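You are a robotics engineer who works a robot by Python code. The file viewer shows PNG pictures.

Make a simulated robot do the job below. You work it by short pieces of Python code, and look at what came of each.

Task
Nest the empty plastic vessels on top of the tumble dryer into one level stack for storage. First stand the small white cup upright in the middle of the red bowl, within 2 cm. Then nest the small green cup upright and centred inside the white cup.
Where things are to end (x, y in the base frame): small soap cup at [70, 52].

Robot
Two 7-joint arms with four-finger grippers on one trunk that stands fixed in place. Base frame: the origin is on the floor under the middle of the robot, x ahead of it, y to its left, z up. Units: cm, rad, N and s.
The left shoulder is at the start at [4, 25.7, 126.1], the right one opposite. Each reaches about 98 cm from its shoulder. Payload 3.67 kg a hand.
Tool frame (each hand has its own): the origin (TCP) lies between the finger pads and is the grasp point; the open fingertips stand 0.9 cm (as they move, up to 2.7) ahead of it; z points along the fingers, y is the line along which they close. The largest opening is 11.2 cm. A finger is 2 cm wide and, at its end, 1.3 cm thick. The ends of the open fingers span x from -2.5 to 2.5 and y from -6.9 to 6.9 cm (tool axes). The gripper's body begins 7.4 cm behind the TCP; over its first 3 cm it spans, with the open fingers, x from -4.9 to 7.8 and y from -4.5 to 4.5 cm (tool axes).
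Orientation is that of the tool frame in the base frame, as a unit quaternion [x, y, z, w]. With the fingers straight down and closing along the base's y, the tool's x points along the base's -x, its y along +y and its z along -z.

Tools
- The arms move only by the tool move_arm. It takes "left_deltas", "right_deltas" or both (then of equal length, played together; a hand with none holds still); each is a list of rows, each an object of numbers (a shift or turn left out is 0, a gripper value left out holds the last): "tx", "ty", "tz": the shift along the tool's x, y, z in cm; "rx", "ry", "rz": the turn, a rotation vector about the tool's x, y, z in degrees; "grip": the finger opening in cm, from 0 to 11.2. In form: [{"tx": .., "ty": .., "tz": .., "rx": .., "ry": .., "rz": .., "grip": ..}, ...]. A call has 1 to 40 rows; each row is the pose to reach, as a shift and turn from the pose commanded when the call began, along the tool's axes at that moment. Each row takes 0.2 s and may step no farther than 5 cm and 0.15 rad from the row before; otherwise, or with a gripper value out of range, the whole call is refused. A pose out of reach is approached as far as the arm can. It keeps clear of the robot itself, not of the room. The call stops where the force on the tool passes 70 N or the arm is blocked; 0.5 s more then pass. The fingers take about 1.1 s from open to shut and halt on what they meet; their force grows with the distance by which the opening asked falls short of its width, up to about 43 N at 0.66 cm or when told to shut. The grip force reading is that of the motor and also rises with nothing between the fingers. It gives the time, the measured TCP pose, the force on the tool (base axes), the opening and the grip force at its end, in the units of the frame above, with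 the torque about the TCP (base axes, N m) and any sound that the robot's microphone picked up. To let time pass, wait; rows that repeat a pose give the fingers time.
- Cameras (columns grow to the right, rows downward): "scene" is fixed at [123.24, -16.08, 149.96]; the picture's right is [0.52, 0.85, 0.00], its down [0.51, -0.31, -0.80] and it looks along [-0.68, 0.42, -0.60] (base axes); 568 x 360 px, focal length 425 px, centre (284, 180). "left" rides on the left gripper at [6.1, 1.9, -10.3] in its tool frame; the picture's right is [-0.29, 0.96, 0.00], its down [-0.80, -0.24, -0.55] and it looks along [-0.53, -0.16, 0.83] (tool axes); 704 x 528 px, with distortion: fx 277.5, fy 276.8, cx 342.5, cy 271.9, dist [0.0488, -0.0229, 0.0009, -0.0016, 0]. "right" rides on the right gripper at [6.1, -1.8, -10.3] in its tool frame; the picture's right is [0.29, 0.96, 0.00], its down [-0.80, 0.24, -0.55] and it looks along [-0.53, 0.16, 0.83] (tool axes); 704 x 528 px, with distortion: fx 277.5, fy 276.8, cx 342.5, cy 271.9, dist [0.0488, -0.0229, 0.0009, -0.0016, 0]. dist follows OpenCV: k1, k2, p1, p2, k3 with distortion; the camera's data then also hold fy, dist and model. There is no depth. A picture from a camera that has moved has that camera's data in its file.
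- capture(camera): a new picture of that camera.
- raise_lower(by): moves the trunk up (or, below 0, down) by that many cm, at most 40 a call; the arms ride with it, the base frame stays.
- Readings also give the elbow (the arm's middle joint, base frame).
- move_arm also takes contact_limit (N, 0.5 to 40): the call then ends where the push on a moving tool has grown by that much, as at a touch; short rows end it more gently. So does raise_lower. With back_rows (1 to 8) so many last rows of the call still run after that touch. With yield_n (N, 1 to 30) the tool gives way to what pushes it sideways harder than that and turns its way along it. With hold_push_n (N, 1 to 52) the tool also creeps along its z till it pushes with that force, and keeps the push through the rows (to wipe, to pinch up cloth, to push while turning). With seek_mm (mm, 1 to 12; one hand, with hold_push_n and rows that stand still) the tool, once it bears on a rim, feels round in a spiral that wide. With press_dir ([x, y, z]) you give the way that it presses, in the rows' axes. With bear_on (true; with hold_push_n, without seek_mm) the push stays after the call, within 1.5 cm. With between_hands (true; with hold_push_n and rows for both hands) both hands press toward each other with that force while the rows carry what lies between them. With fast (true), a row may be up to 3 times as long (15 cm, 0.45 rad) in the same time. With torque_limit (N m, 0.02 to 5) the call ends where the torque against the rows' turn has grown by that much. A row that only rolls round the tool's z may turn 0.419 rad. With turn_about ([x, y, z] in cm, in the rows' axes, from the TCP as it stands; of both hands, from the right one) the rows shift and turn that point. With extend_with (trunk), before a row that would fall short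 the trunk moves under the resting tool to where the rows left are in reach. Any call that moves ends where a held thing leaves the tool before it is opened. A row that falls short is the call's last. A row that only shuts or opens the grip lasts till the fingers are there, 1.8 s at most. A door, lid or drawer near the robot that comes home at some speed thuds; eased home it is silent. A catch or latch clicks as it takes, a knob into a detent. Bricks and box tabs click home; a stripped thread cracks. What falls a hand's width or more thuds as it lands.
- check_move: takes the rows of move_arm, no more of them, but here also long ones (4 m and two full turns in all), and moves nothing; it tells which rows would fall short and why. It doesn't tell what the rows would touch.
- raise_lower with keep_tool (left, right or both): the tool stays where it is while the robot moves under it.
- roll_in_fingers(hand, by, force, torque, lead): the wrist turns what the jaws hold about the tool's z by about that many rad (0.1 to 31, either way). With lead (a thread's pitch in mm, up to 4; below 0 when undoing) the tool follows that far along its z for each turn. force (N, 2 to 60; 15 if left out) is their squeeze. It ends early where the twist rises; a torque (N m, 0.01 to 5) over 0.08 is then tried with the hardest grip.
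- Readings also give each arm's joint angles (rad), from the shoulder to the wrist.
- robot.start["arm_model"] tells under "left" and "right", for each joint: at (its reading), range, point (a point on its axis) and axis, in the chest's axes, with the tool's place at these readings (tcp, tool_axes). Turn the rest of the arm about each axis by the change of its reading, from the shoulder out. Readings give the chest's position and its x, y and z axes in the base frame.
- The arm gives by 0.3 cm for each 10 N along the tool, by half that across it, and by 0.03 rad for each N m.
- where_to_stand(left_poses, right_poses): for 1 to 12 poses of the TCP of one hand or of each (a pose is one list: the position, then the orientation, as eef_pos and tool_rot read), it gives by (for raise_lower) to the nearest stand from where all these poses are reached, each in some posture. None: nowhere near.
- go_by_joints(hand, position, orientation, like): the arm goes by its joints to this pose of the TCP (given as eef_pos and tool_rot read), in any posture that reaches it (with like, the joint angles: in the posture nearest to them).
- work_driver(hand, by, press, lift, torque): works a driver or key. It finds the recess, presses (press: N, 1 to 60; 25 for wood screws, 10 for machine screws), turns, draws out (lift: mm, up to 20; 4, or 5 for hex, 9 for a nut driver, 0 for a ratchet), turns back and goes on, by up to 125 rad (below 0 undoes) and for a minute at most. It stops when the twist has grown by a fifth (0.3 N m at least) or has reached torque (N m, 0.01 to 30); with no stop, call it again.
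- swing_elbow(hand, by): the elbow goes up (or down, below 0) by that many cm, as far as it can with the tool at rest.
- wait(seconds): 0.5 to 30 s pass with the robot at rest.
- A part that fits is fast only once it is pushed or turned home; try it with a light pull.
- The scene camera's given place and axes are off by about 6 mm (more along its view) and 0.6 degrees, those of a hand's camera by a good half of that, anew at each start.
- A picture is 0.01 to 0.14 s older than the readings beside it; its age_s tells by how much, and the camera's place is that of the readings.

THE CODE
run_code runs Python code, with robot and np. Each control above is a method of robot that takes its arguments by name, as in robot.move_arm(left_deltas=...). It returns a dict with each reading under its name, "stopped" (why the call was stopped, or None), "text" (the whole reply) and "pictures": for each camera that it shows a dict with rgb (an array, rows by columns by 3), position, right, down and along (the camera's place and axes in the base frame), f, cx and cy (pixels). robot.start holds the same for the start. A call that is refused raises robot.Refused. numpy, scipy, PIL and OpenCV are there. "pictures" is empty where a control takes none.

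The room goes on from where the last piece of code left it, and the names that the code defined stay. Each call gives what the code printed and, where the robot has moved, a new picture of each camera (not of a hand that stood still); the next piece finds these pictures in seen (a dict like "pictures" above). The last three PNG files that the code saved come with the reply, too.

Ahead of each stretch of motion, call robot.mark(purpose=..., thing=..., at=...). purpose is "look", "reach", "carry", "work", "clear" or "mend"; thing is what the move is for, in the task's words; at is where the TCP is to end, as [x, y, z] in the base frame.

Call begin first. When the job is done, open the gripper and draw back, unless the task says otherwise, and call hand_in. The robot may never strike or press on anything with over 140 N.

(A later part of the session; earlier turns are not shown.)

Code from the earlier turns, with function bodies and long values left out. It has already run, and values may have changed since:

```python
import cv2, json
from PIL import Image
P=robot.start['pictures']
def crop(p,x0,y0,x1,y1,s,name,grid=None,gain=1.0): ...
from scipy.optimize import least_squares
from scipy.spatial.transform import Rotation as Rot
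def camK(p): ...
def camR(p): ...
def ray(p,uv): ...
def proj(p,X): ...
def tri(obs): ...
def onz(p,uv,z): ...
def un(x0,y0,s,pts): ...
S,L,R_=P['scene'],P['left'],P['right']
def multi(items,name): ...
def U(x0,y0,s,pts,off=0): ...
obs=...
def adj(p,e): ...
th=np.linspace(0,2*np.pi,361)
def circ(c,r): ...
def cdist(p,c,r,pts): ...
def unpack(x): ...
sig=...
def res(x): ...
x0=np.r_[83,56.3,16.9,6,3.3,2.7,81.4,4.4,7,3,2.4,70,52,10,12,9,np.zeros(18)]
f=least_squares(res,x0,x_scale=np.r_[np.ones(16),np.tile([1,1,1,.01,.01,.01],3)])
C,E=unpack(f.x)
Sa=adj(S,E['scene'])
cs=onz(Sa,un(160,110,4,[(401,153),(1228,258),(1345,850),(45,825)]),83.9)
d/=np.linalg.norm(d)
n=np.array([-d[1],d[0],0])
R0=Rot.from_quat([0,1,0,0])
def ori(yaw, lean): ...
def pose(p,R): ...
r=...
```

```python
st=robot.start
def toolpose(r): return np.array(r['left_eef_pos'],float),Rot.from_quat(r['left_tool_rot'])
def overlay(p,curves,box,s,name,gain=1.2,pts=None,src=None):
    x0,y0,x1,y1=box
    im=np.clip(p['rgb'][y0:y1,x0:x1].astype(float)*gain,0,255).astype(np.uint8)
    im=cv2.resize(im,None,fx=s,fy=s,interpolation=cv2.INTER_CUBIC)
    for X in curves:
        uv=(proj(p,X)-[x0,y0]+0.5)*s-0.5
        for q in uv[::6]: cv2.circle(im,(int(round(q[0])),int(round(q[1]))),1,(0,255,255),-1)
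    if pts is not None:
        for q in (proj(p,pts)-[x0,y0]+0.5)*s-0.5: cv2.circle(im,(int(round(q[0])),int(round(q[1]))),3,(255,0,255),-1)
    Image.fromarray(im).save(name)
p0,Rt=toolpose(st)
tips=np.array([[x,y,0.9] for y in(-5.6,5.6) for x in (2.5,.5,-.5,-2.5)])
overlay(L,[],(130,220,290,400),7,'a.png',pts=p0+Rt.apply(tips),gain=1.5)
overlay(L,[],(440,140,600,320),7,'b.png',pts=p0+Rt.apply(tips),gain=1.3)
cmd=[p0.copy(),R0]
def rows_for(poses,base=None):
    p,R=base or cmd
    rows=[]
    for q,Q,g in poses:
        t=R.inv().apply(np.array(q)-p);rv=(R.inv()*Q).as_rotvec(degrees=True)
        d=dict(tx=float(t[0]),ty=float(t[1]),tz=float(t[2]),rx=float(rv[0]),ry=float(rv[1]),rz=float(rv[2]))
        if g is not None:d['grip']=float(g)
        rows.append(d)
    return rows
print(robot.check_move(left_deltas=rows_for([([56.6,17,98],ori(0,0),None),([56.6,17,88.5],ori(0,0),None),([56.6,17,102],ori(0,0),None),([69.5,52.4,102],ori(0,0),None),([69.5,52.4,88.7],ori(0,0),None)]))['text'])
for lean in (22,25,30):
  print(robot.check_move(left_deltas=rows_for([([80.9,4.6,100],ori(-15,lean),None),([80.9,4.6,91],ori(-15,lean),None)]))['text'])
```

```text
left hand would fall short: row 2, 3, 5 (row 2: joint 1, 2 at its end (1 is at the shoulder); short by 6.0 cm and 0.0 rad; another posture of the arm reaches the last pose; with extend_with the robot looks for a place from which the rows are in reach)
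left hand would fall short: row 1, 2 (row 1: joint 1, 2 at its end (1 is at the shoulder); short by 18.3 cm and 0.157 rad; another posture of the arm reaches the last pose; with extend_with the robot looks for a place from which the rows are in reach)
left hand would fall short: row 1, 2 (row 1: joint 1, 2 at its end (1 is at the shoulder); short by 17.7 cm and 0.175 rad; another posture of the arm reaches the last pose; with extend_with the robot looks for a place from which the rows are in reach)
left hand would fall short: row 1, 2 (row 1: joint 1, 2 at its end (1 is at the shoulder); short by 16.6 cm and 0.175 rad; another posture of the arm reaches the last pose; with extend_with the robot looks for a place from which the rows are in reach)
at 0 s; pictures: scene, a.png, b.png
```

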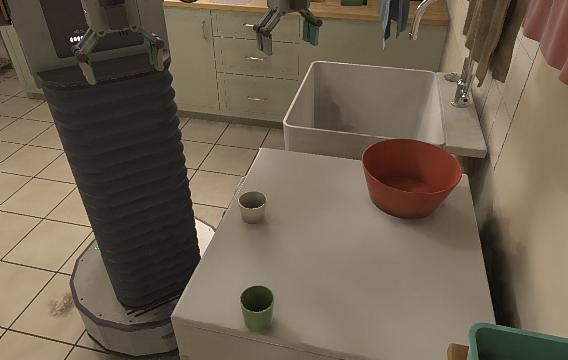

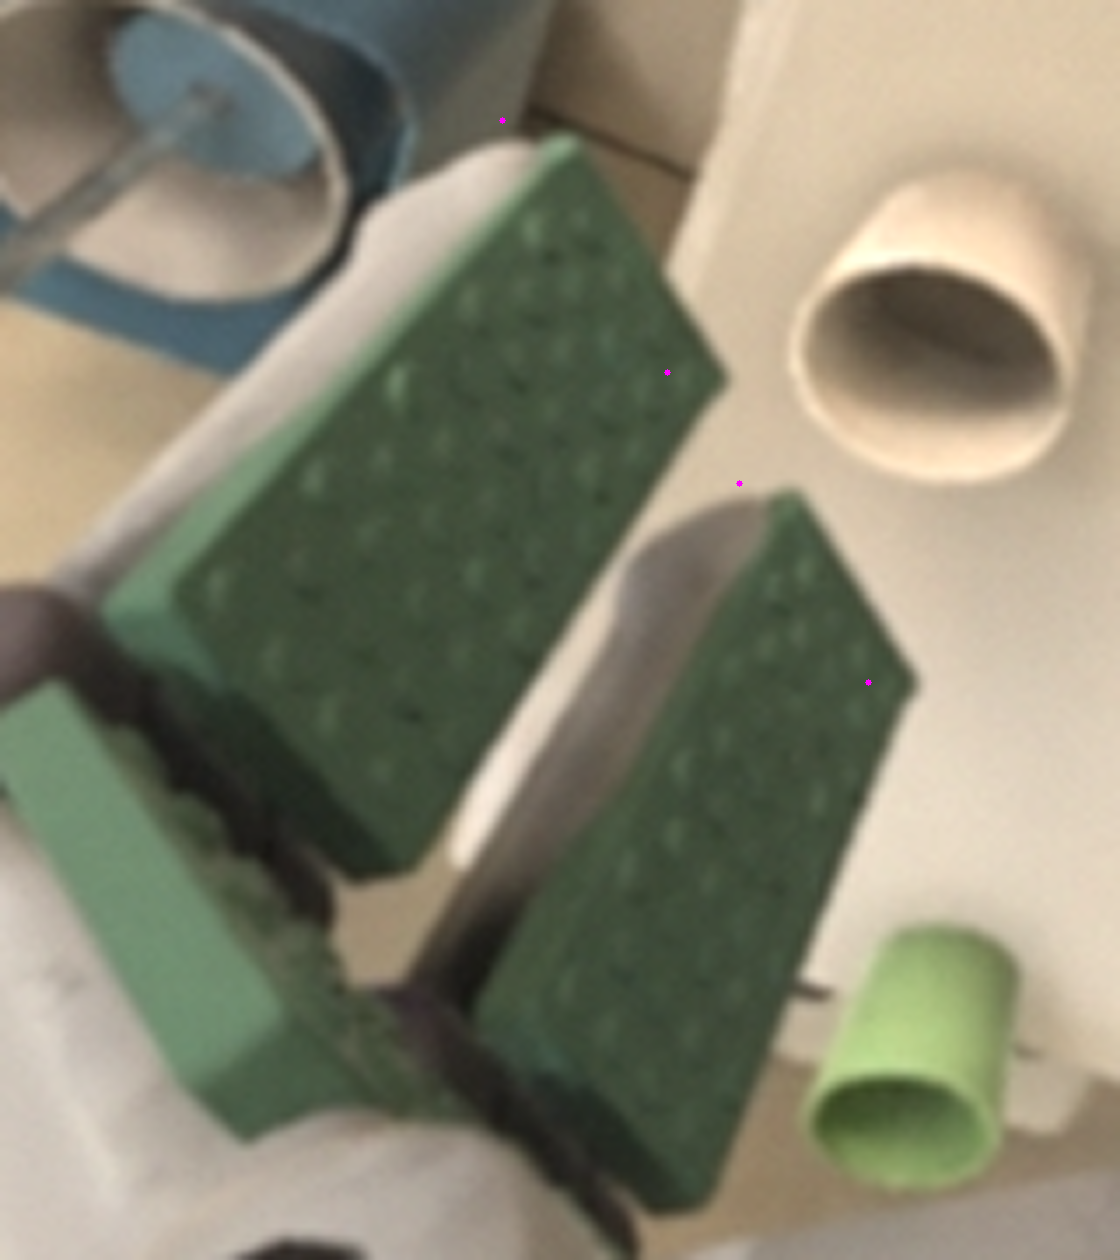

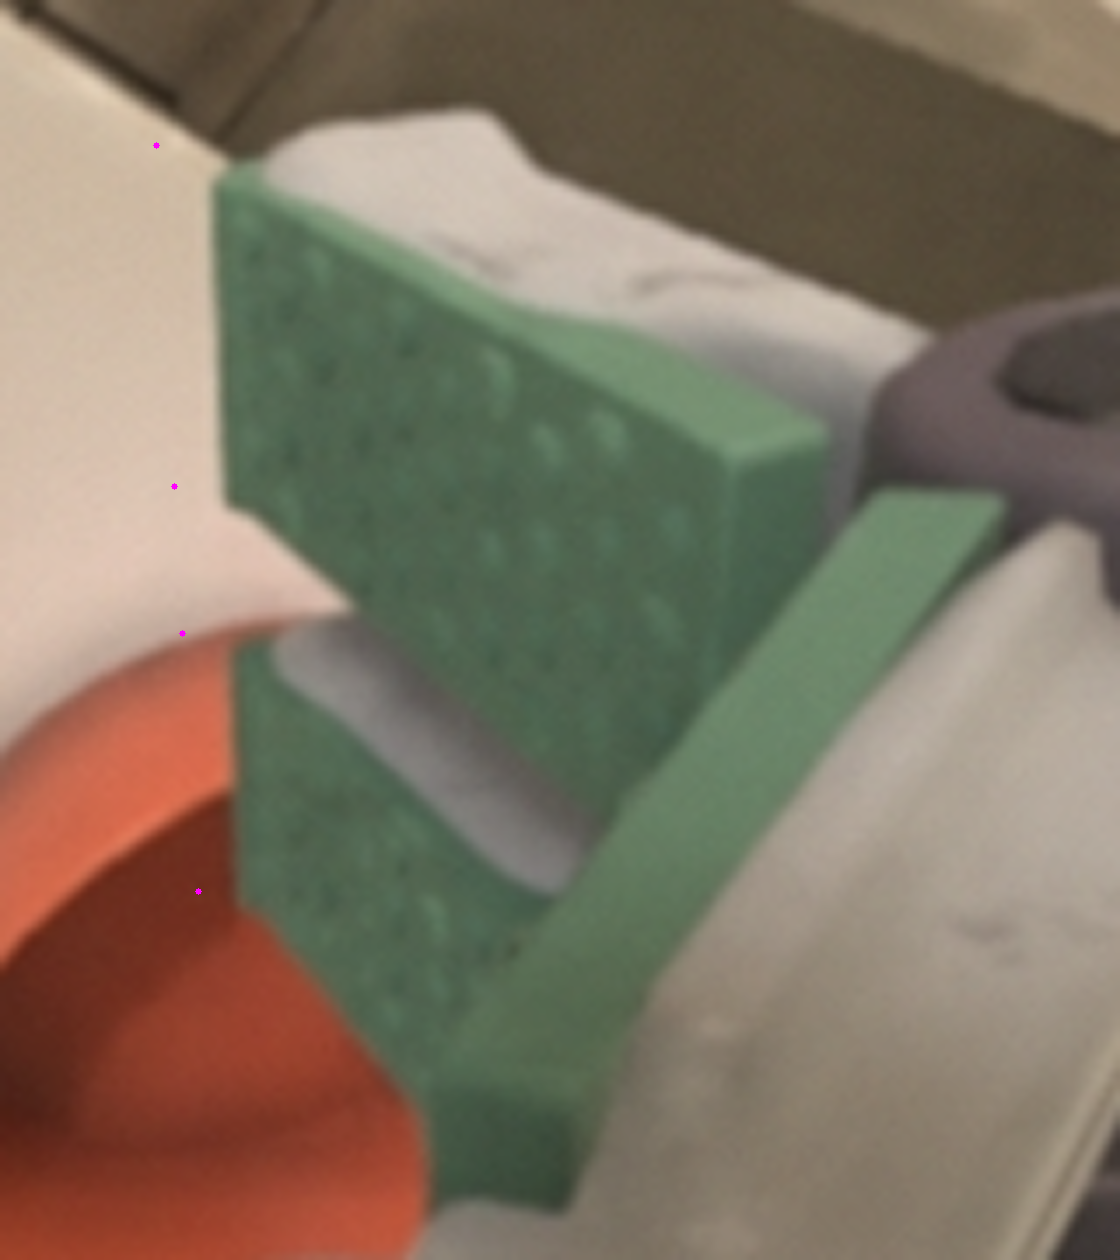

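```python
AM=st['arm_model']
def fk(q,side='left',chest=None,dz=0):
    m=AM[side];chest=chest or st
    R=np.eye(3);t=np.zeros(3);pts=[]
    for i in range(7):
        a=np.array(m['axis'][i]);a/=np.linalg.norm(a);p=np.array(m['point'][i])
        pts.append(R@p+t)
        Ri=Rot.from_rotvec(a*(q[i]-m['at'][i])).as_matrix()
        t=R@(p-Ri@p)+t;R=R@Ri
    pts.append(R@np.array(m['tcp'])+t)
    Ra=R@np.array(m['tool_axes']).T
    Cc=np.array(chest['chest axes']).T;c=np.array(chest['chest position'])+[0,0,dz]
    return np.array(pts)@Cc.T+c,Rot.from_matrix(Cc@Ra)
q0=np.array(st['left_joint angles']);print(fk(q0)[0],fk(q0)[1].as_quat())
rng=np.array(AM['left']['range'])
def ik(p,R,qs,dz=0,w=0.05):
    def r(q):
        P_,Q=fk(q,dz=dz)
        return np.r_[P_[-1]-p,30*(Q*R.inv()).as_rotvec(),w*(q-qs)]
    f=least_squares(r,np.clip(qs,rng[:,0]+.02,rng[:,1]-.02),bounds=(rng[:,0]+.01,rng[:,1]-.01))
    return f.x,np.linalg.norm(f.fun[:6])
print(fk(np.array(st['right_joint angles']),'right')[0])
for dz in (0,-10):
  for qs in ([1.5,0.5,-1.3,1.3,1.5,-1.6,0.5],[1.2,0.4,-0.9,1.3,1.2,-1.6,0.5]):
    q,e=ik(np.array([56.6,17,97]),ori(0,0),np.array(qs),dz)
    print(dz,q,e,'elbow',fk(q,dz=dz)[0][3])
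    for s in np.linspace(0,1,7):
        P_,Q=fk(q0+(q-q0)*s,dz=dz);print('   ',P_[-1],P_[5],P_[3],Q.as_matrix()[:,2])
```

```text
[[  3.973  18.122 126.072]
 [  3.97   25.672 126.071]
 [  4.441  35.637 129.485]
 [  8.659  58.48  138.198]
 [ 20.393  52.621 139.563]
 [ 41.323  35.3   139.71 ]
 [ 41.336  35.303 134.21 ]
 [ 41.403  35.313 117.56 ]] [-0.001  1.     0.     0.002]
[[  3.988 -18.088 126.072]
 [  3.991 -25.638 126.073]
 [ 12.96  -30.873 127.863]
 [ 35.334 -40.328 132.953]
 [ 39.706 -28.353 136.33 ]
 [ 42.442  -1.866 141.716]
 [ 42.445  -1.865 136.216]
 [ 42.486  -1.861 119.565]]
0 [ 1.32   0.764 -1.423  1.729  1.388 -1.572  0.951] 0.00010652789341279037 elbow [ 30.811  47.677 119.686]
    [ 41.403  35.313 117.56 ] [ 41.323  35.3   139.71 ] [  8.659  58.48  138.198] [ 0.004  0.001 -1.   ]
    [ 43.094  40.159 114.161] [ 42.339  42.816 136.139] [  6.605  60.414 131.677] [ 0.034 -0.12  -0.992]
    [ 45.253  40.706 109.06 ] [ 44.48   45.79  130.605] [  7.723  60.744 124.957] [ 0.035 -0.229 -0.973]
    [ 48.216  36.962 103.963] [ 48.115  43.554 125.11 ] [ 11.754  59.46  119.502] [ 0.005 -0.297 -0.955]
    [ 51.375  30.262 100.142] [ 52.246  36.742 121.306] [ 17.814  56.687 116.487] [-0.039 -0.292 -0.955]
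    [54.091 22.827 97.89 ] [ 55.352  27.103 119.588] [ 24.623  52.657 116.548] [-0.057 -0.193 -0.98 ]
    [56.6 17.  97. ] [ 56.605  17.002 119.151] [ 30.811  47.677 119.686] [-0. -0. -1.]
0 [ 0.989  0.67  -1.006  1.729  1.148 -1.798  0.881] 9.353585775092456e-05 elbow [ 29.35   45.369 111.465]
    [ 41.403  35.313 117.56 ] [ 41.323  35.3   139.71 ] [  8.659  58.48  138.198] [ 0.004  0.001 -1.   ]
    [ 43.165  40.755 114.353] [ 42.378  42.562 136.416] [  6.898  60.464 131.2  ] [ 0.036 -0.081 -0.996]
    [ 45.105  42.429 109.248] [ 44.357  45.917 131.11 ] [  7.794  60.689 123.934] [ 0.034 -0.157 -0.987]
    [ 47.814  39.962 103.811] [ 47.699  44.564 125.479] [ 11.216  59.138 117.53 ] [ 0.005 -0.208 -0.978]
    [51.05  33.975 99.534] [ 51.776  38.577 121.189] [ 16.585  55.913 112.964] [-0.033 -0.208 -0.978]
    [54.147 25.801 97.239] [ 55.215  28.876 119.149] [ 22.986  51.225 110.876] [-0.048 -0.139 -0.989]
    [56.6 17.  97. ] [ 56.605  17.003 119.151] [ 29.35   45.369 111.465] [-0. -0. -1.]
-10 [ 1.45   0.762 -1.351  1.743  1.507 -1.719  0.965] 9.669936638956207e-05 elbow [ 31.439  47.672 113.439]
    [ 41.403  35.313 107.56 ] [ 41.323  35.3   129.71 ] [  8.659  58.48  128.198] [ 0.004  0.001 -1.   ]
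    [ 42.755  39.927 105.433] [ 41.973  42.669 127.399] [  6.475  60.41  121.762] [ 0.036 -0.124 -0.992]
    [ 44.832  40.319 101.816] [ 43.997  45.663 123.296] [  7.759  60.747 115.183] [ 0.038 -0.241 -0.97 ]
    [47.929 36.618 98.43 ] [ 47.762  43.604 119.449] [ 12.16   59.478 110.116] [ 0.008 -0.315 -0.949]
    [51.307 30.117 96.467] [ 52.137  37.002 117.504] [ 18.6    56.717 107.851] [-0.037 -0.311 -0.95 ]
    [54.179 22.864 96.093] [ 55.414  27.41  117.737] [ 25.554  52.685 109.009] [-0.056 -0.205 -0.977]
    [56.6 17.  97. ] [ 56.605  17.002 119.151] [ 31.439  47.672 113.439] [-0. -0. -1.]
-10 [ 1.124  0.649 -0.938  1.743  1.259 -1.957  0.919] 9.095588928615432e-05 elbow [ 31.465  44.841 105.023]
    [ 41.403  35.313 107.56 ] [ 41.323  35.3   129.71 ] [  8.659  58.48  128.198] [ 0.004  0.001 -1.   ]
    [ 42.8    40.542 105.572] [ 41.999  42.457 127.625] [  6.782  60.477 121.177] [ 0.036 -0.086 -0.996]
    [ 44.651  41.994 101.861] [ 43.863  45.793 123.67 ] [  7.939  60.673 113.94 ] [ 0.036 -0.171 -0.985]
    [47.53  39.432 98.064] [ 47.364  44.513 119.623] [ 11.923  59.052 107.828] [ 0.008 -0.229 -0.973]
    [51.034 33.523 95.65 ] [ 51.73   38.639 117.191] [ 17.97   55.716 103.955] [-0.031 -0.231 -0.973]
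    [54.288 25.557 95.326] [ 55.351  28.992 117.183] [ 24.92   50.879 102.988] [-0.048 -0.155 -0.987]
    [56.6 17.  97. ] [ 56.605  17.002 119.151] [ 31.465  44.841 105.023] [-0. -0. -1.]
at 0 s; pictures: none, as the robot has not moved
```

```python
robot.mark(purpose='reach',thing='small white cup',at=[56.6,17.0,95.5])
q,e=ik(np.array([56.6,17,105.5]),ori(0,0),np.array([1.55,0.65,-1.4,1.5,1.5,-1.6,0.8]));print(q,e)
r=robot.go_by_joints(hand='left',position=[56.6,17.0,105.5],orientation=[0,1,0,0],like=[float(a) for a in q]);print(r['text'])
r1=r;L1=robot.capture(camera='left')['pictures']['left']
if not r['stopped']:
    r=robot.raise_lower(by=-10);print(r['text']);r2=r
```

```text
[ 1.496  0.773 -1.444  1.745  1.531 -1.654  0.967] 4.495671706456104e-05
clock: 7.0
left_eef_pos: [56.6, 16.98, 105.45]
left_tool_rot: [0.0, 1.0, -0.001, -0.002]
left_wrist_force: [0.3, -0.3, -0.1]
left_torque: [-0.02, 0.02, 0.03]
left_opening: 11.2
left_grip_force: 0.1
left_joint angles: [1.463, 0.778, -1.393, 1.765, 1.515, -1.682, 0.976]
left_elbow: [31.01, 47.96, 123.67]
right_eef_pos: [43.08, -1.76, 119.3]
right_tool_rot: [0.0, 1.0, -0.002, -0.001]
right_wrist_force: [-0.4, 0.1, 0.7]
right_torque: [-0.02, 0.0, 0.01]
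right_opening: 11.2
right_grip_force: 0.0
right_joint angles: [1.77, 0.517, -1.381, 1.944, -1.302, 1.772, -1.67]
right_elbow: [35.42, -40.28, 132.83]
trunk travel left (down, up): [-38.2, 13.2]
chest position: [0.66, 0.09, 126.02]
chest axes: [[1.0, 0.0, -0.0048], [0.0, 1.0, -0.0006], [0.0048, 0.0006, 1.0]]
clock: 8.8
left_eef_pos: [56.54, 17.06, 95.58]
left_tool_rot: [0.0, 1.0, -0.001, -0.002]
left_wrist_force: [-0.3, 0.4, -0.6]
left_torque: [0.0, -0.01, 0.02]
left_opening: 11.2
left_grip_force: 0.0
left_joint angles: [1.466, 0.78, -1.395, 1.765, 1.518, -1.682, 0.976]
left_elbow: [31.28, 47.97, 113.93]
right_eef_pos: [42.89, -1.7, 109.43]
right_tool_rot: [0.0, 1.0, -0.002, -0.001]
right_wrist_force: [-0.9, 0.6, -1.1]
right_torque: [0.01, 0.0, 0.0]
right_opening: 11.2
right_grip_force: 0.1
right_joint angles: [1.775, 0.517, -1.384, 1.943, -1.299, 1.77, -1.672]
right_elbow: [35.3, -40.13, 123.09]
trunk travel left (down, up): [-28.2, 23.2]
chest position: [0.5, 0.09, 116.0]
chest axes: [[1.0, 0.0, -0.0046], [0.0, 1.0, -0.0007], [0.0046, 0.0007, 1.0]]
at 9 s; pictures: scene, right, left
```

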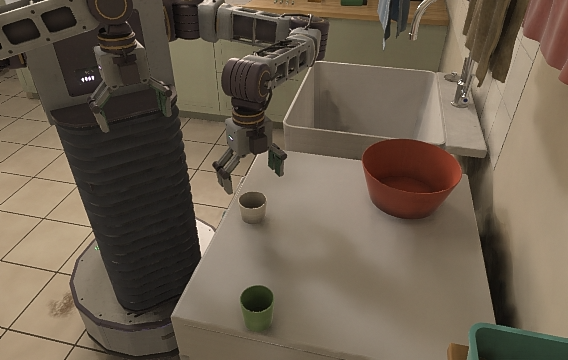

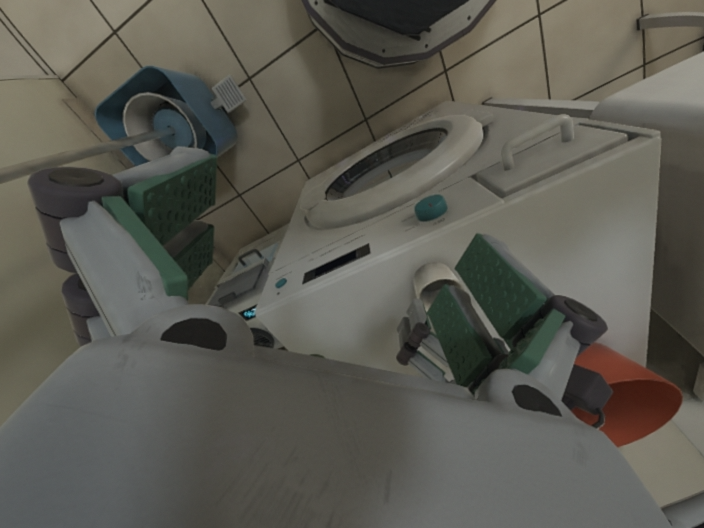

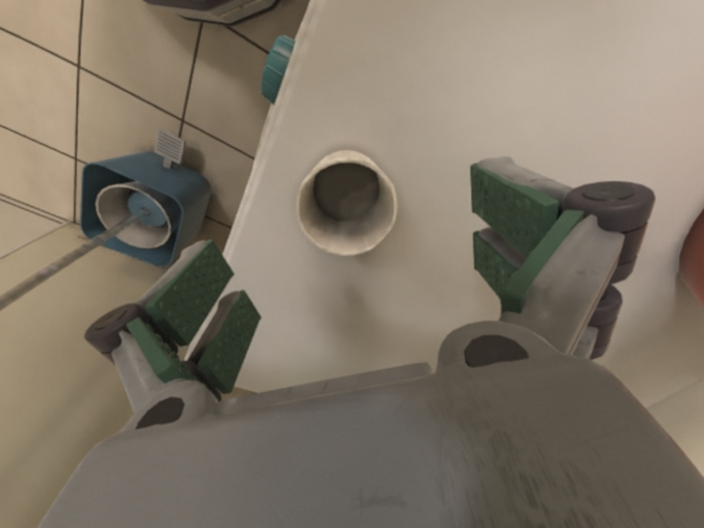

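```python
L2=seen['left'];S2=seen['scene'];R2=seen['right']
overlay(adj(L2,E['left']),[circ(*C['wr']),circ(*C['wb'])],(285,140,410,265),8,'a.png')
uv=proj(L1,np.array(C['wr'][0]))[0];print(uv)
x,y=int(uv[0])-50,int(uv[1])-50;print(x,y)
overlay(adj(L1,E['left']),[circ(*C['wr']),circ(*C['wb'])],(x,y,x+100,y+100),10,'b.png')
overlay(adj(L1,E['left']),[circ(*C[k]) for k in C],(0,0,704,528),2,'c.png')
```

```text
[343.922 170.041]
293 120
at 9 s; pictures: a.png, b.png, c.png
```

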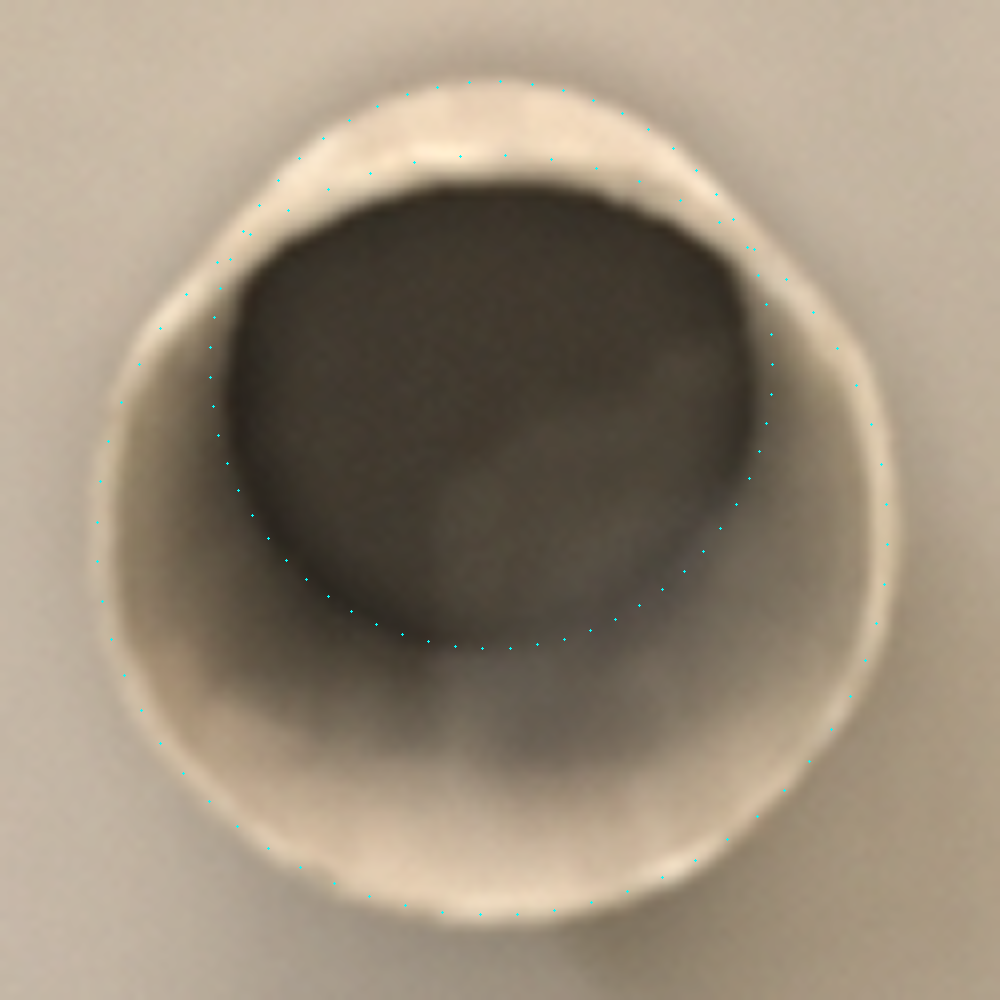

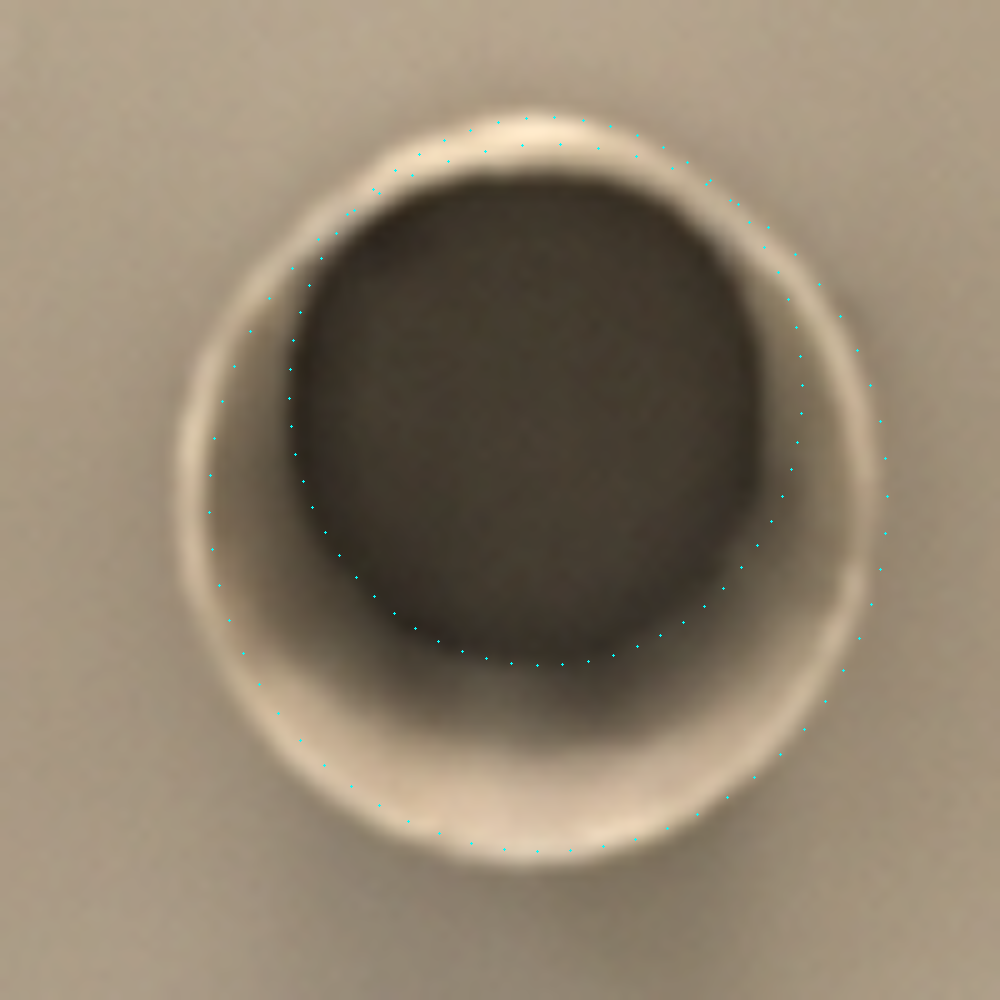

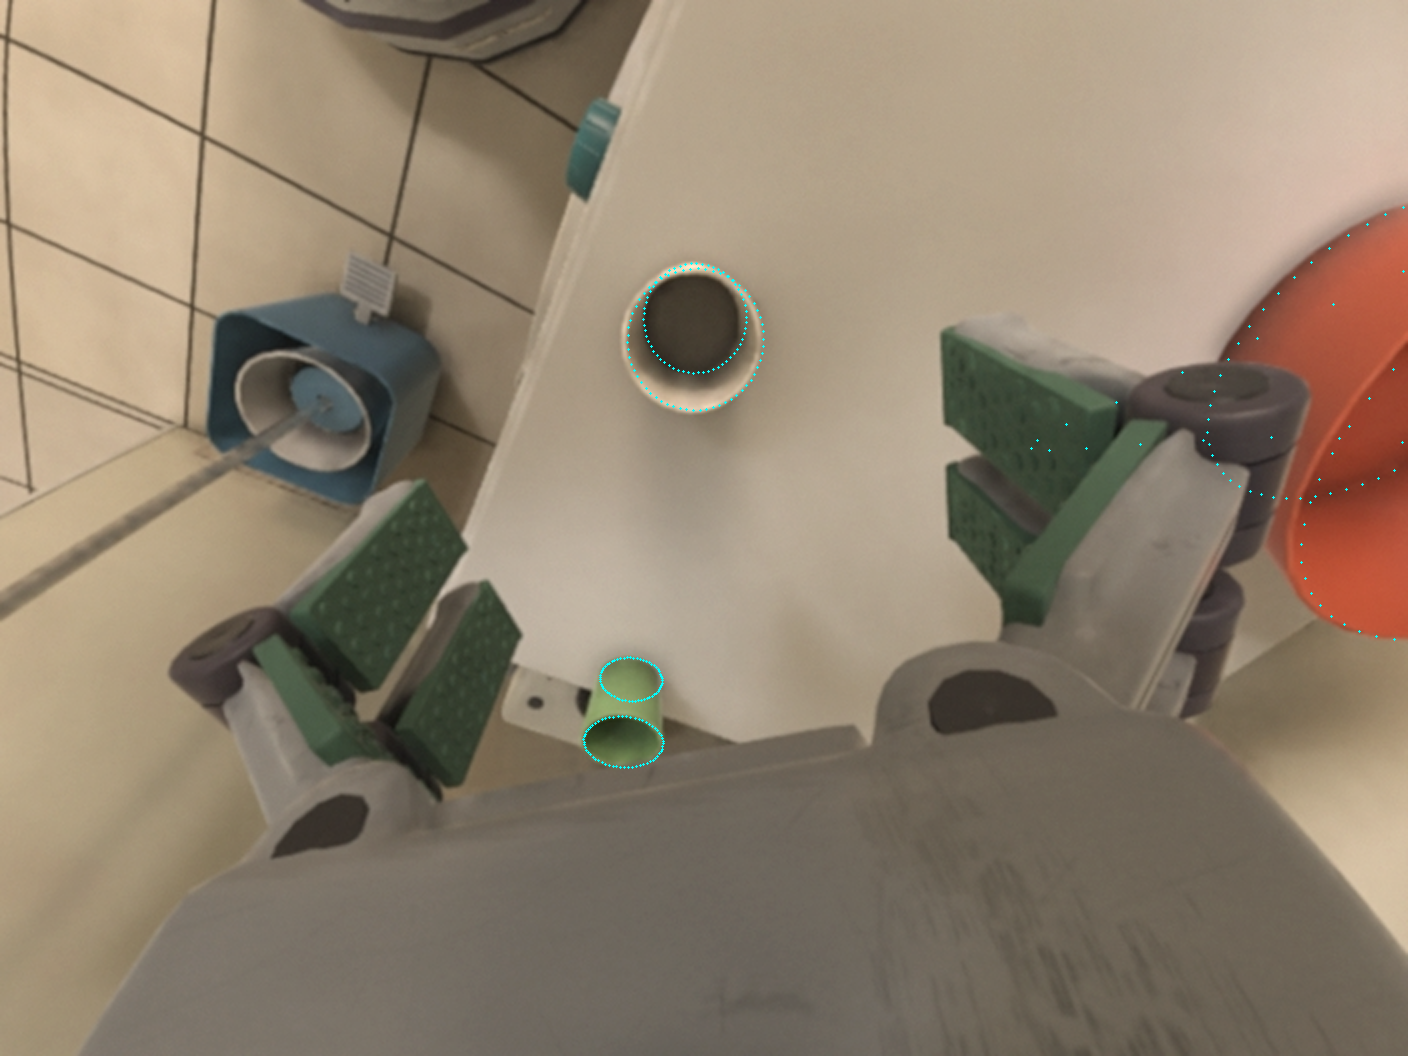

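```python
obs+= [('left',L2,'wr',U(285,140,8,[(102,540),(110,420),(150,325),(225,265),(330,200),(450,165),(560,170),(680,205),(770,270),(850,350),(880,450),(885,560),(860,685),(790,785),(680,865),(500,912),(370,895),(240,825),(135,700)])),
('left',L1,'wr',U(293,120,10,[(190,490),(205,380),(260,285),(350,205),(450,160),(540,153),(640,165),(730,220),(810,300),(855,410),(863,520),(835,650),(760,765),(660,830),(530,855),(410,825),(300,755),(220,635)]))]
tipuv=np.r_[U(130,220,7,[(575,135),(730,378),(797,490),(920,683)]),U(440,140,7,[(213,180),(224,500),(232,650),(240,902)])]
def tipsof(xo,xi,y,z): return np.array([[x,s*y,z] for s in(-1,1) for x in (xo,xi,-xi,-xo)])
def res2(x):
    C,E=unpack(x)
    t=x[34:38]
    rr=(proj(adj(L,E['left']),p0+Rt.apply(tipsof(*t)))-tipuv).ravel()/0.7
    return np.r_[res(x[:34]),rr,(t-[2.5,.5,5.6,.9])/[.1,.1,.08,.1]]
f=least_squares(res2,np.r_[f.x[:34],2.5,.5,5.6,.9],x_scale=np.r_[np.ones(16),np.tile([1,1,1,.01,.01,.01],3),1,1,1,1])
C,E=unpack(f.x);print(f.x[:16],f.x[34:]);print(E);print(f.cost,len(f.fun),f.fun[-20:])
print(np.sqrt(np.diag(np.linalg.inv(f.jac.T@f.jac)))[:16])
cmd=[np.array([56.55,17.05,95.55]),R0]
print(robot.check_move(left_deltas=rows_for([([56.6,17,88.5],ori(0,0),None),([56.6,17,102],ori(0,0),None),([69.5,52.4,102],ori(0,0),None),([69.5,52.4,88.7],ori(0,0),None),([69.5,52.4,100],ori(0,0),None),([80.9,4.6,98],ori(-15,25),None),([80.9,4.6,91],ori(-15,25),None)]))['text'])
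for lean in (20,22,24,25,27):
  print(lean,robot.check_move(left_deltas=rows_for([([79,5,97],ori(-15,lean),None),([80.9,4.6,91],ori(-15,lean),None)]))['text'])
```

```text
[83.701 56.679 16.885  5.059  3.179  2.77  82.07   4.099  6.02   2.883  2.552 69.882 52.476 10.146 11.383  8.292] [2.473 0.514 5.605 0.911]
{'scene': array([-0.23 ,  0.441, -1.414,  0.002, -0.009,  0.002]), 'left': array([-0.41 , -0.102, -0.164,  0.002, -0.003, -0.002]), 'right': array([-0.029,  0.089, -0.125,  0.001,  0.001, -0.008])}
73.00896364792585 216 [ 0.039  0.961 -0.147  0.783  0.652  0.814  0.094  0.49  -0.317 -1.189 -0.088  0.024 -0.504 -0.369  0.068 -1.066 -0.265  0.135  0.065  0.111]
[0.237 0.074 0.025 0.18  0.012 0.097 0.12  0.074 0.18  0.022 0.125 0.13  0.087 0.191 0.049 0.154]
every row is in reach
20 every row is in reach
22 every row is in reach
24 every row is in reach
25 every row is in reach
27 every row is in reach
at 9 s; pictures: scene
```

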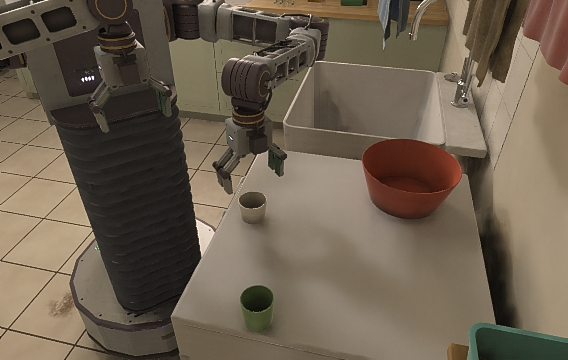

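```python
from scipy.spatial.transform import Slerp
def path(way,Ra,Rb,g0=None,g1=None,vmax=4.0,rad=4.0,nmin=3,rs=(0,1),gs=(0,1),acc=1.3):
    way=[np.array(w,float) for w in way];pts=[way[0]]
    for i in range(1,len(way)-1):
        a,b,c=way[i-1:i+2];la=np.linalg.norm(b-a);lc=np.linalg.norm(c-b)
        ra=min(rad,la*(0.9 if i==1 else .5));rc=min(rad,lc*(0.9 if i==len(way)-2 else .5))
        s=b+(a-b)/la*ra;e=b+(c-b)/lc*rc
        for t in np.linspace(0,1,15):pts.append((1-t)**2*s+2*t*(1-t)*b+t*t*e)
    pts.append(way[-1]);pts=np.array(pts)
    s=np.r_[0,np.cumsum(np.linalg.norm(np.diff(pts,axis=0),axis=1))];Lt=s[-1]
    n=nmin
    sl=Slerp([0,1],Rot.concatenate([Ra,Rb]))
    while True:
        i=np.arange(n);v=np.minimum(vmax,acc*np.minimum(i+0.7,n-i-0.4))
        if v.sum()>=Lt:
            u=np.cumsum(v)/v.sum()
            ur=np.clip((u-rs[0])/(rs[1]-rs[0]),0,1);ur=ur*ur*(3-2*ur)
            if np.diff(np.r_[0,ur]).max()*(Ra.inv()*Rb).magnitude()<0.13:break
        n+=1
    out=[]
    for a,b in zip(u,ur):
        g=None if g1 is None else g0+(g1-g0)*np.clip((a-gs[0])/(gs[1]-gs[0]),0,1)
        out.append((np.array([np.interp(a*Lt,s,pts[:,k]) for k in range(3)]),sl(min(b,1)),g))
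    return out
def show(r):
    print({k:r[k] for k in ('stopped','clock','left_eef_pos','left_tool_rot','left_wrist_force','left_torque','left_opening','left_grip_force','left_joint angles','left_elbow','chest position')})
    print([l for l in r['text'].split('\n') if not l.startswith(('left_','right_','chest','clock','trunk'))])
def go(poses,**kw):
    global cmd,last
    r=robot.move_arm(left_deltas=rows_for(poses),**kw);last=r
    cmd=[np.array(poses[-1][0],float),poses[-1][1]] if not r['stopped'] else list(toolpose(r))
    show(r);return r
cmd=list(toolpose(r2))
gw=np.array([56.68,16.89,88.6])
robot.mark(purpose='reach',thing='small white cup',at=list(gw))
ps=path([cmd[0],gw],cmd[1],R0,11.2,8.2,vmax=2)
r=go(ps+[(gw,R0,6.2)])
```

```text
{'stopped': None, 'clock': 10.7, 'left_eef_pos': [56.7, 16.73, 88.54], 'left_tool_rot': [0.0, 1.0, -0.002, 0.002], 'left_wrist_force': [-0.5, 0.7, 0.0], 'left_torque': [0.02, 0.0, 0.04], 'left_opening': 6.37, 'left_grip_force': 5.7, 'left_joint angles': [1.367, 0.771, -1.438, 1.754, 1.419, -1.58, 0.972], 'left_elbow': [30.82, 47.84, 110.67], 'chest position': [0.51, 0.09, 116.0]}
["left joints allow a turn about the tool's z of: [3.84, -2.094]"]
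at 11 s; pictures: scene, left
```

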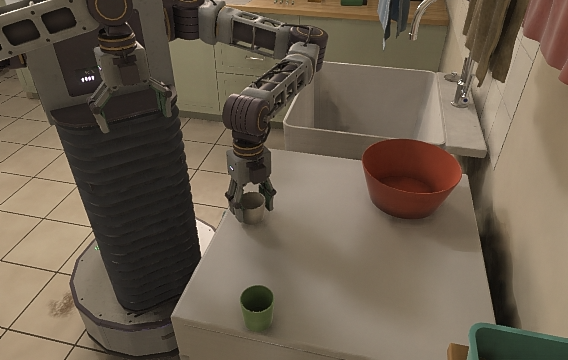

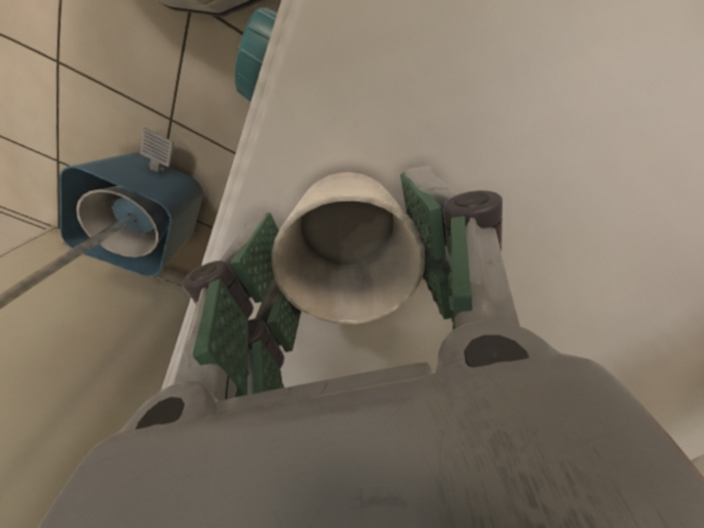

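```python
L3=seen['left'];r3=last
p3,R3=toolpose(r3)
overlay(adj(L3,E['left']),[circ(*C['wr']),circ(*C['wb'])],(215,150,475,360),5,'a.png',pts=p3+R3.apply(tipsof(2.47,.51,3.19,2.3)),gain=1.5)
rr=robot.capture(camera='left');print(rr['text'])
```

```text
taken
at 11 s; pictures: a.png
```

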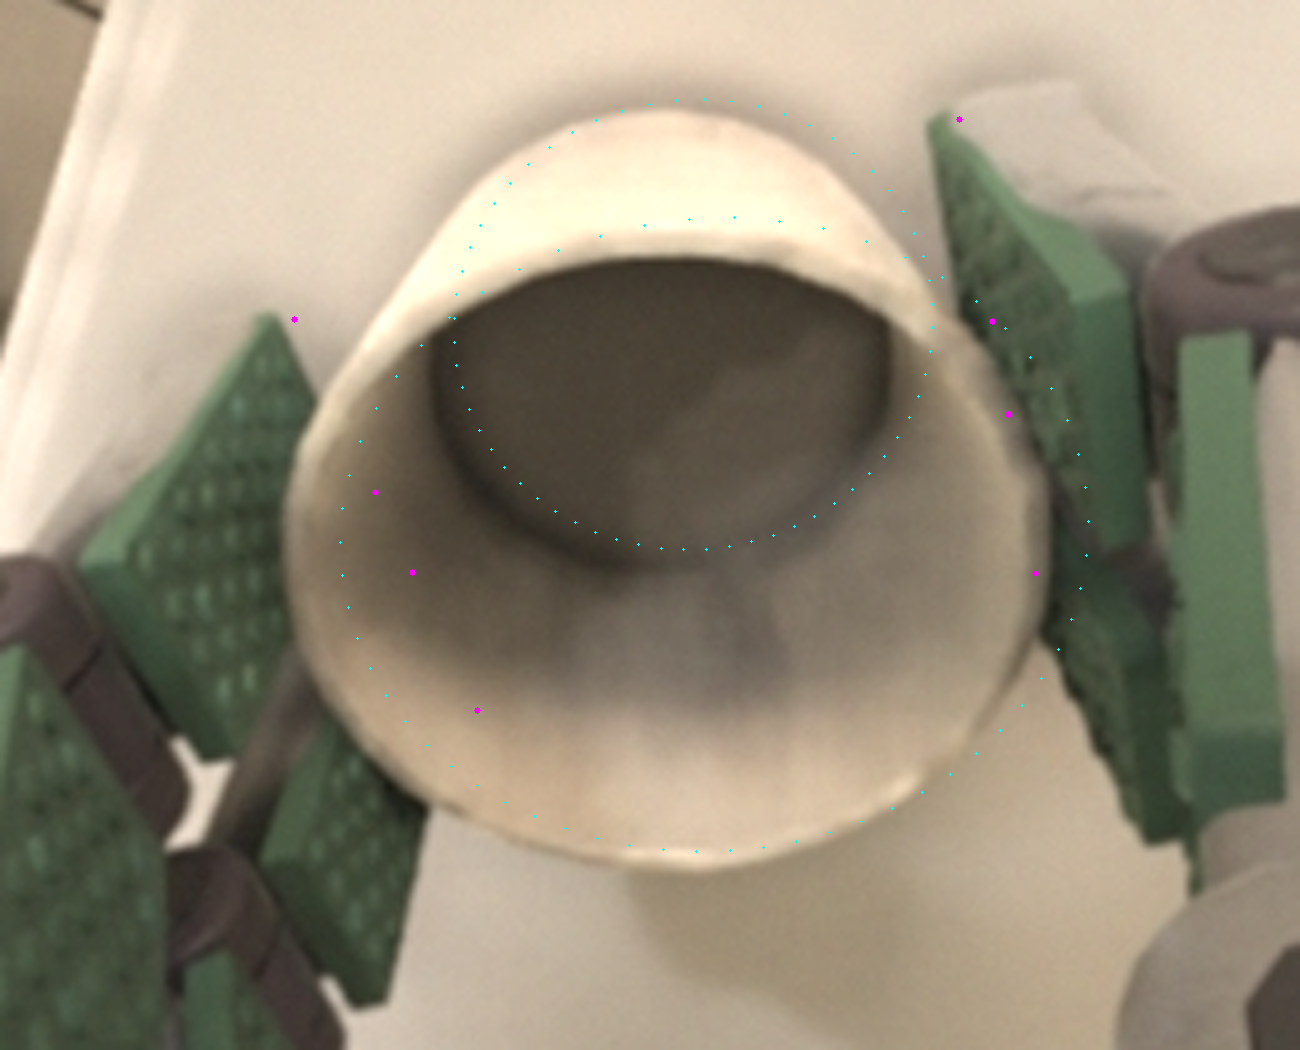

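```python
L3b=rr['pictures']['left'];print({k:v for k,v in L3b.items() if k!='rgb'},L3['age_s'],L3['position'],rr.keys())
overlay(adj(L3b,E['left']),[circ(*C['wr']),circ(*C['wb'])],(215,150,475,360),5,'a.png',pts=p3+R3.apply(tipsof(2.47,.51,3.19,2.3)),gain=1.3)
for p,r_ in ((L,st),(L1,r1),(L2,r2),(L3,r3),(L3b,r3)):
    pp,RR=toolpose(r_);print(RR.inv().apply(p['position']-pp),RR.inv().apply(p['along']))
```

```text
{'position': array([50.57, 18.48, 98.75]), 'right': array([ 0.289,  0.957, -0.001]), 'down': array([ 0.795, -0.239,  0.558]), 'along': array([ 0.534, -0.162, -0.83 ]), 'f': 277.5, 'cx': 342.5, 'cy': 271.9, 'fy': 276.8, 'dist': array([ 0.049, -0.023,  0.001, -0.002,  0.   ]), 'model': 'radial', 'age_s': 0.039} 0.039 [50.57 18.48 98.75] dict_keys(['stopped', 'text', 'taken', 'pictures'])
[  6.05   1.95 -10.27] [-0.531 -0.159  0.832]
[  6.161   1.809 -10.249] [-0.53  -0.16   0.833]
[  6.121   1.889 -10.309] [-0.531 -0.161  0.832]
[  6.089   1.709 -10.241] [-0.53  -0.159  0.833]
[  6.089   1.709 -10.241] [-0.53  -0.159  0.833]
at 11 s; pictures: a.png
```

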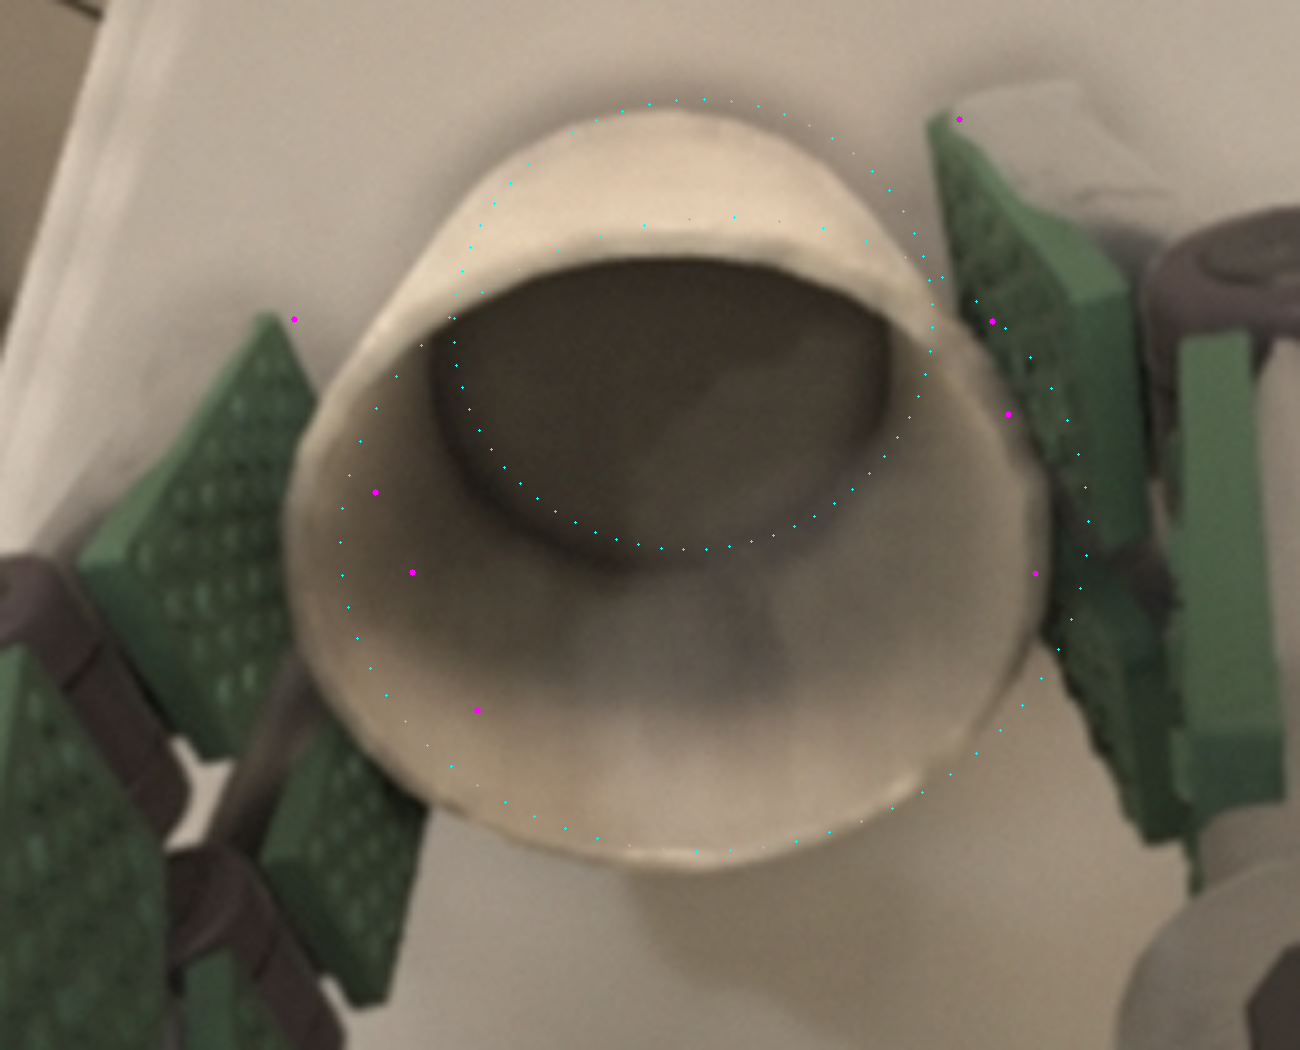

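```python
La=adj(L,E['left'])
TC=dict(La);TC['position']=Rt.inv().apply(La['position']-p0)
for k in('right','down','along'):TC[k]=Rt.inv().apply(La[k])
print(TC['position'])
def tcam(p):
    q=dict(TC);q['rgb']=p['rgb'];return q
def wcam(p,pp,RR):
    q=tcam(p);q['position']=pp+RR.apply(TC['position'])
    for k in('right','down','along'):q[k]=RR.apply(TC[k])
    return q
tu=U(215,150,5,[(275,313),(926,125)])
ff=least_squares(lambda t:(proj(TC,np.array([[2.47,-t[0],t[1]],[2.47,t[0],t[1]]]))-tu).ravel(),[3.2,2.3]);print(ff.x,ff.fun)
rim=U(215,150,5,[(295,540),(320,430),(400,335),(520,268),(670,245),(800,265),(930,332),(1005,420),(1035,530),(1020,650),(955,750),(840,825),(690,858),(550,842),(420,785),(330,680)])
ff=least_squares(lambda t:cdist(TC,t[:3],t[3],rim),[0,0,0,3.18]);print(ff.x,ff.fun)
ff=least_squares(lambda t:cdist(TC,t[:3],3.17,rim),[0,0,0]);print(ff.x,ff.fun)
```

```text
[  6.335   1.608 -10.35 ]
[3.141 2.35 ] [ 0.046  0.525 -0.244 -0.501]
[-12.663  -3.25   19.62    9.403] [-0.427 -1.402 -0.514  0.166  0.976  0.978  0.19  -0.362  0.001 -0.887 -0.987 -0.049  0.864  1.289  0.266  0.432]
[-0.07  -0.03  -0.246] [-0.427 -1.402 -0.514  0.166  0.976  0.978  0.19  -0.362  0.001 -0.887 -0.987 -0.049  0.864  1.289  0.266  0.432]
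at 11 s; pictures: none, as the robot has not moved
```

```python
bw=np.array([69.85,52.45,90.9])
robot.mark(purpose='carry',thing='small white cup',at=[69.85,52.45,88.9])
ps=path([gw,gw+[0.5,1.5,13.5],[69.85,52.45,102.5],bw],R0,R0,vmax=4.2,rad=8)
print(len(ps),[ (round(np.linalg.norm(p[0][:2]-bw[:2]),1),round(p[0][2]-4.9,1)) for p in ps])
ck=robot.check_move(left_deltas=rows_for(ps))['text'];print(ck)
if 'every row' in ck: r=go(ps)
```

```text
17 [(np.float64(37.8), np.float64(84.6)), (np.float64(37.6), np.float64(86.6)), (np.float64(37.2), np.float64(89.9)), (np.float64(35.9), np.float64(93.7)), (np.float64(33.0), np.float64(96.3)), (np.float64(29.2), np.float64(97.2)), (np.float64(25.2), np.float64(97.3)), (np.float64(21.2), np.float64(97.4)), (np.float64(17.2), np.float64(97.4)), (np.float64(13.3), np.float64(97.5)), (np.float64(9.3), np.float64(97.5)), (np.float64(5.3), np.float64(97.3)), (np.float64(1.9), np.float64(95.4)), (np.float64(0.2), np.float64(91.9)), (np.float64(0.0), np.float64(88.7)), (np.float64(0.0), np.float64(86.7)), (np.float64(0.0), np.float64(86.0))]
every row is in reach
{'stopped': None, 'clock': 14.6, 'left_eef_pos': [69.98, 52.35, 91.01], 'left_tool_rot': [0.001, 1.0, 0.001, 0.003], 'left_wrist_force': [0.2, 0.5, -1.3], 'left_torque': [0.0, 0.05, 0.0], 'left_opening': 6.37, 'left_grip_force': 6.1, 'left_joint angles': [1.438, 0.862, -1.384, 0.902, 1.445, -1.576, 0.031], 'left_elbow': [29.13, 50.19, 113.62], 'chest position': [0.66, 0.24, 116.25]}
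["left joints allow a turn about the tool's z of: [2.967, -2.967]"]
at 15 s; pictures: scene, left
```

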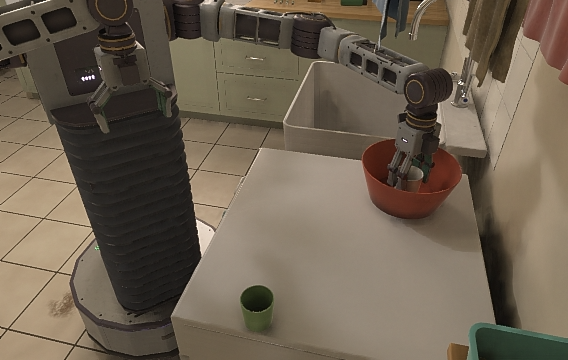

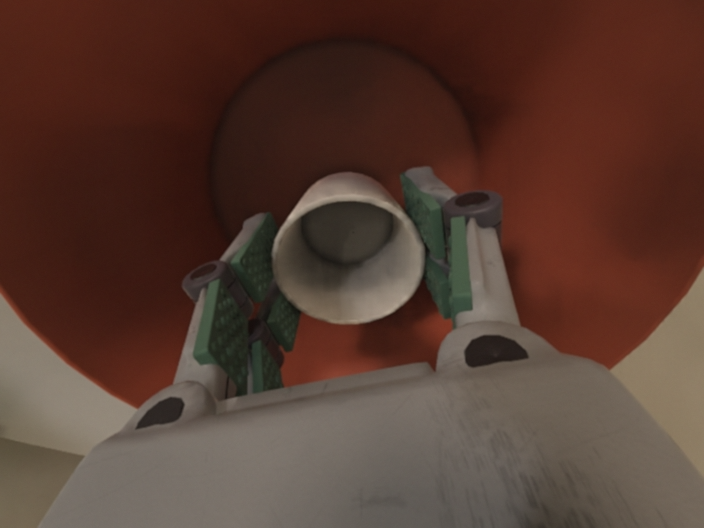

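```python
L4=seen['left'];r4=last;p4,R4=toolpose(r4);W4=wcam(L4,p4,R4)
print(R4.inv().apply(L4['position']-p4))
overlay(W4,[circ(*C['br']),circ([69.88,52.48,83.95],8.1)],(0,0,704,528),2,'a.png',gain=1.8)
```

```text
[  6.223   1.948 -10.234]
at 15 s; pictures: a.png
```

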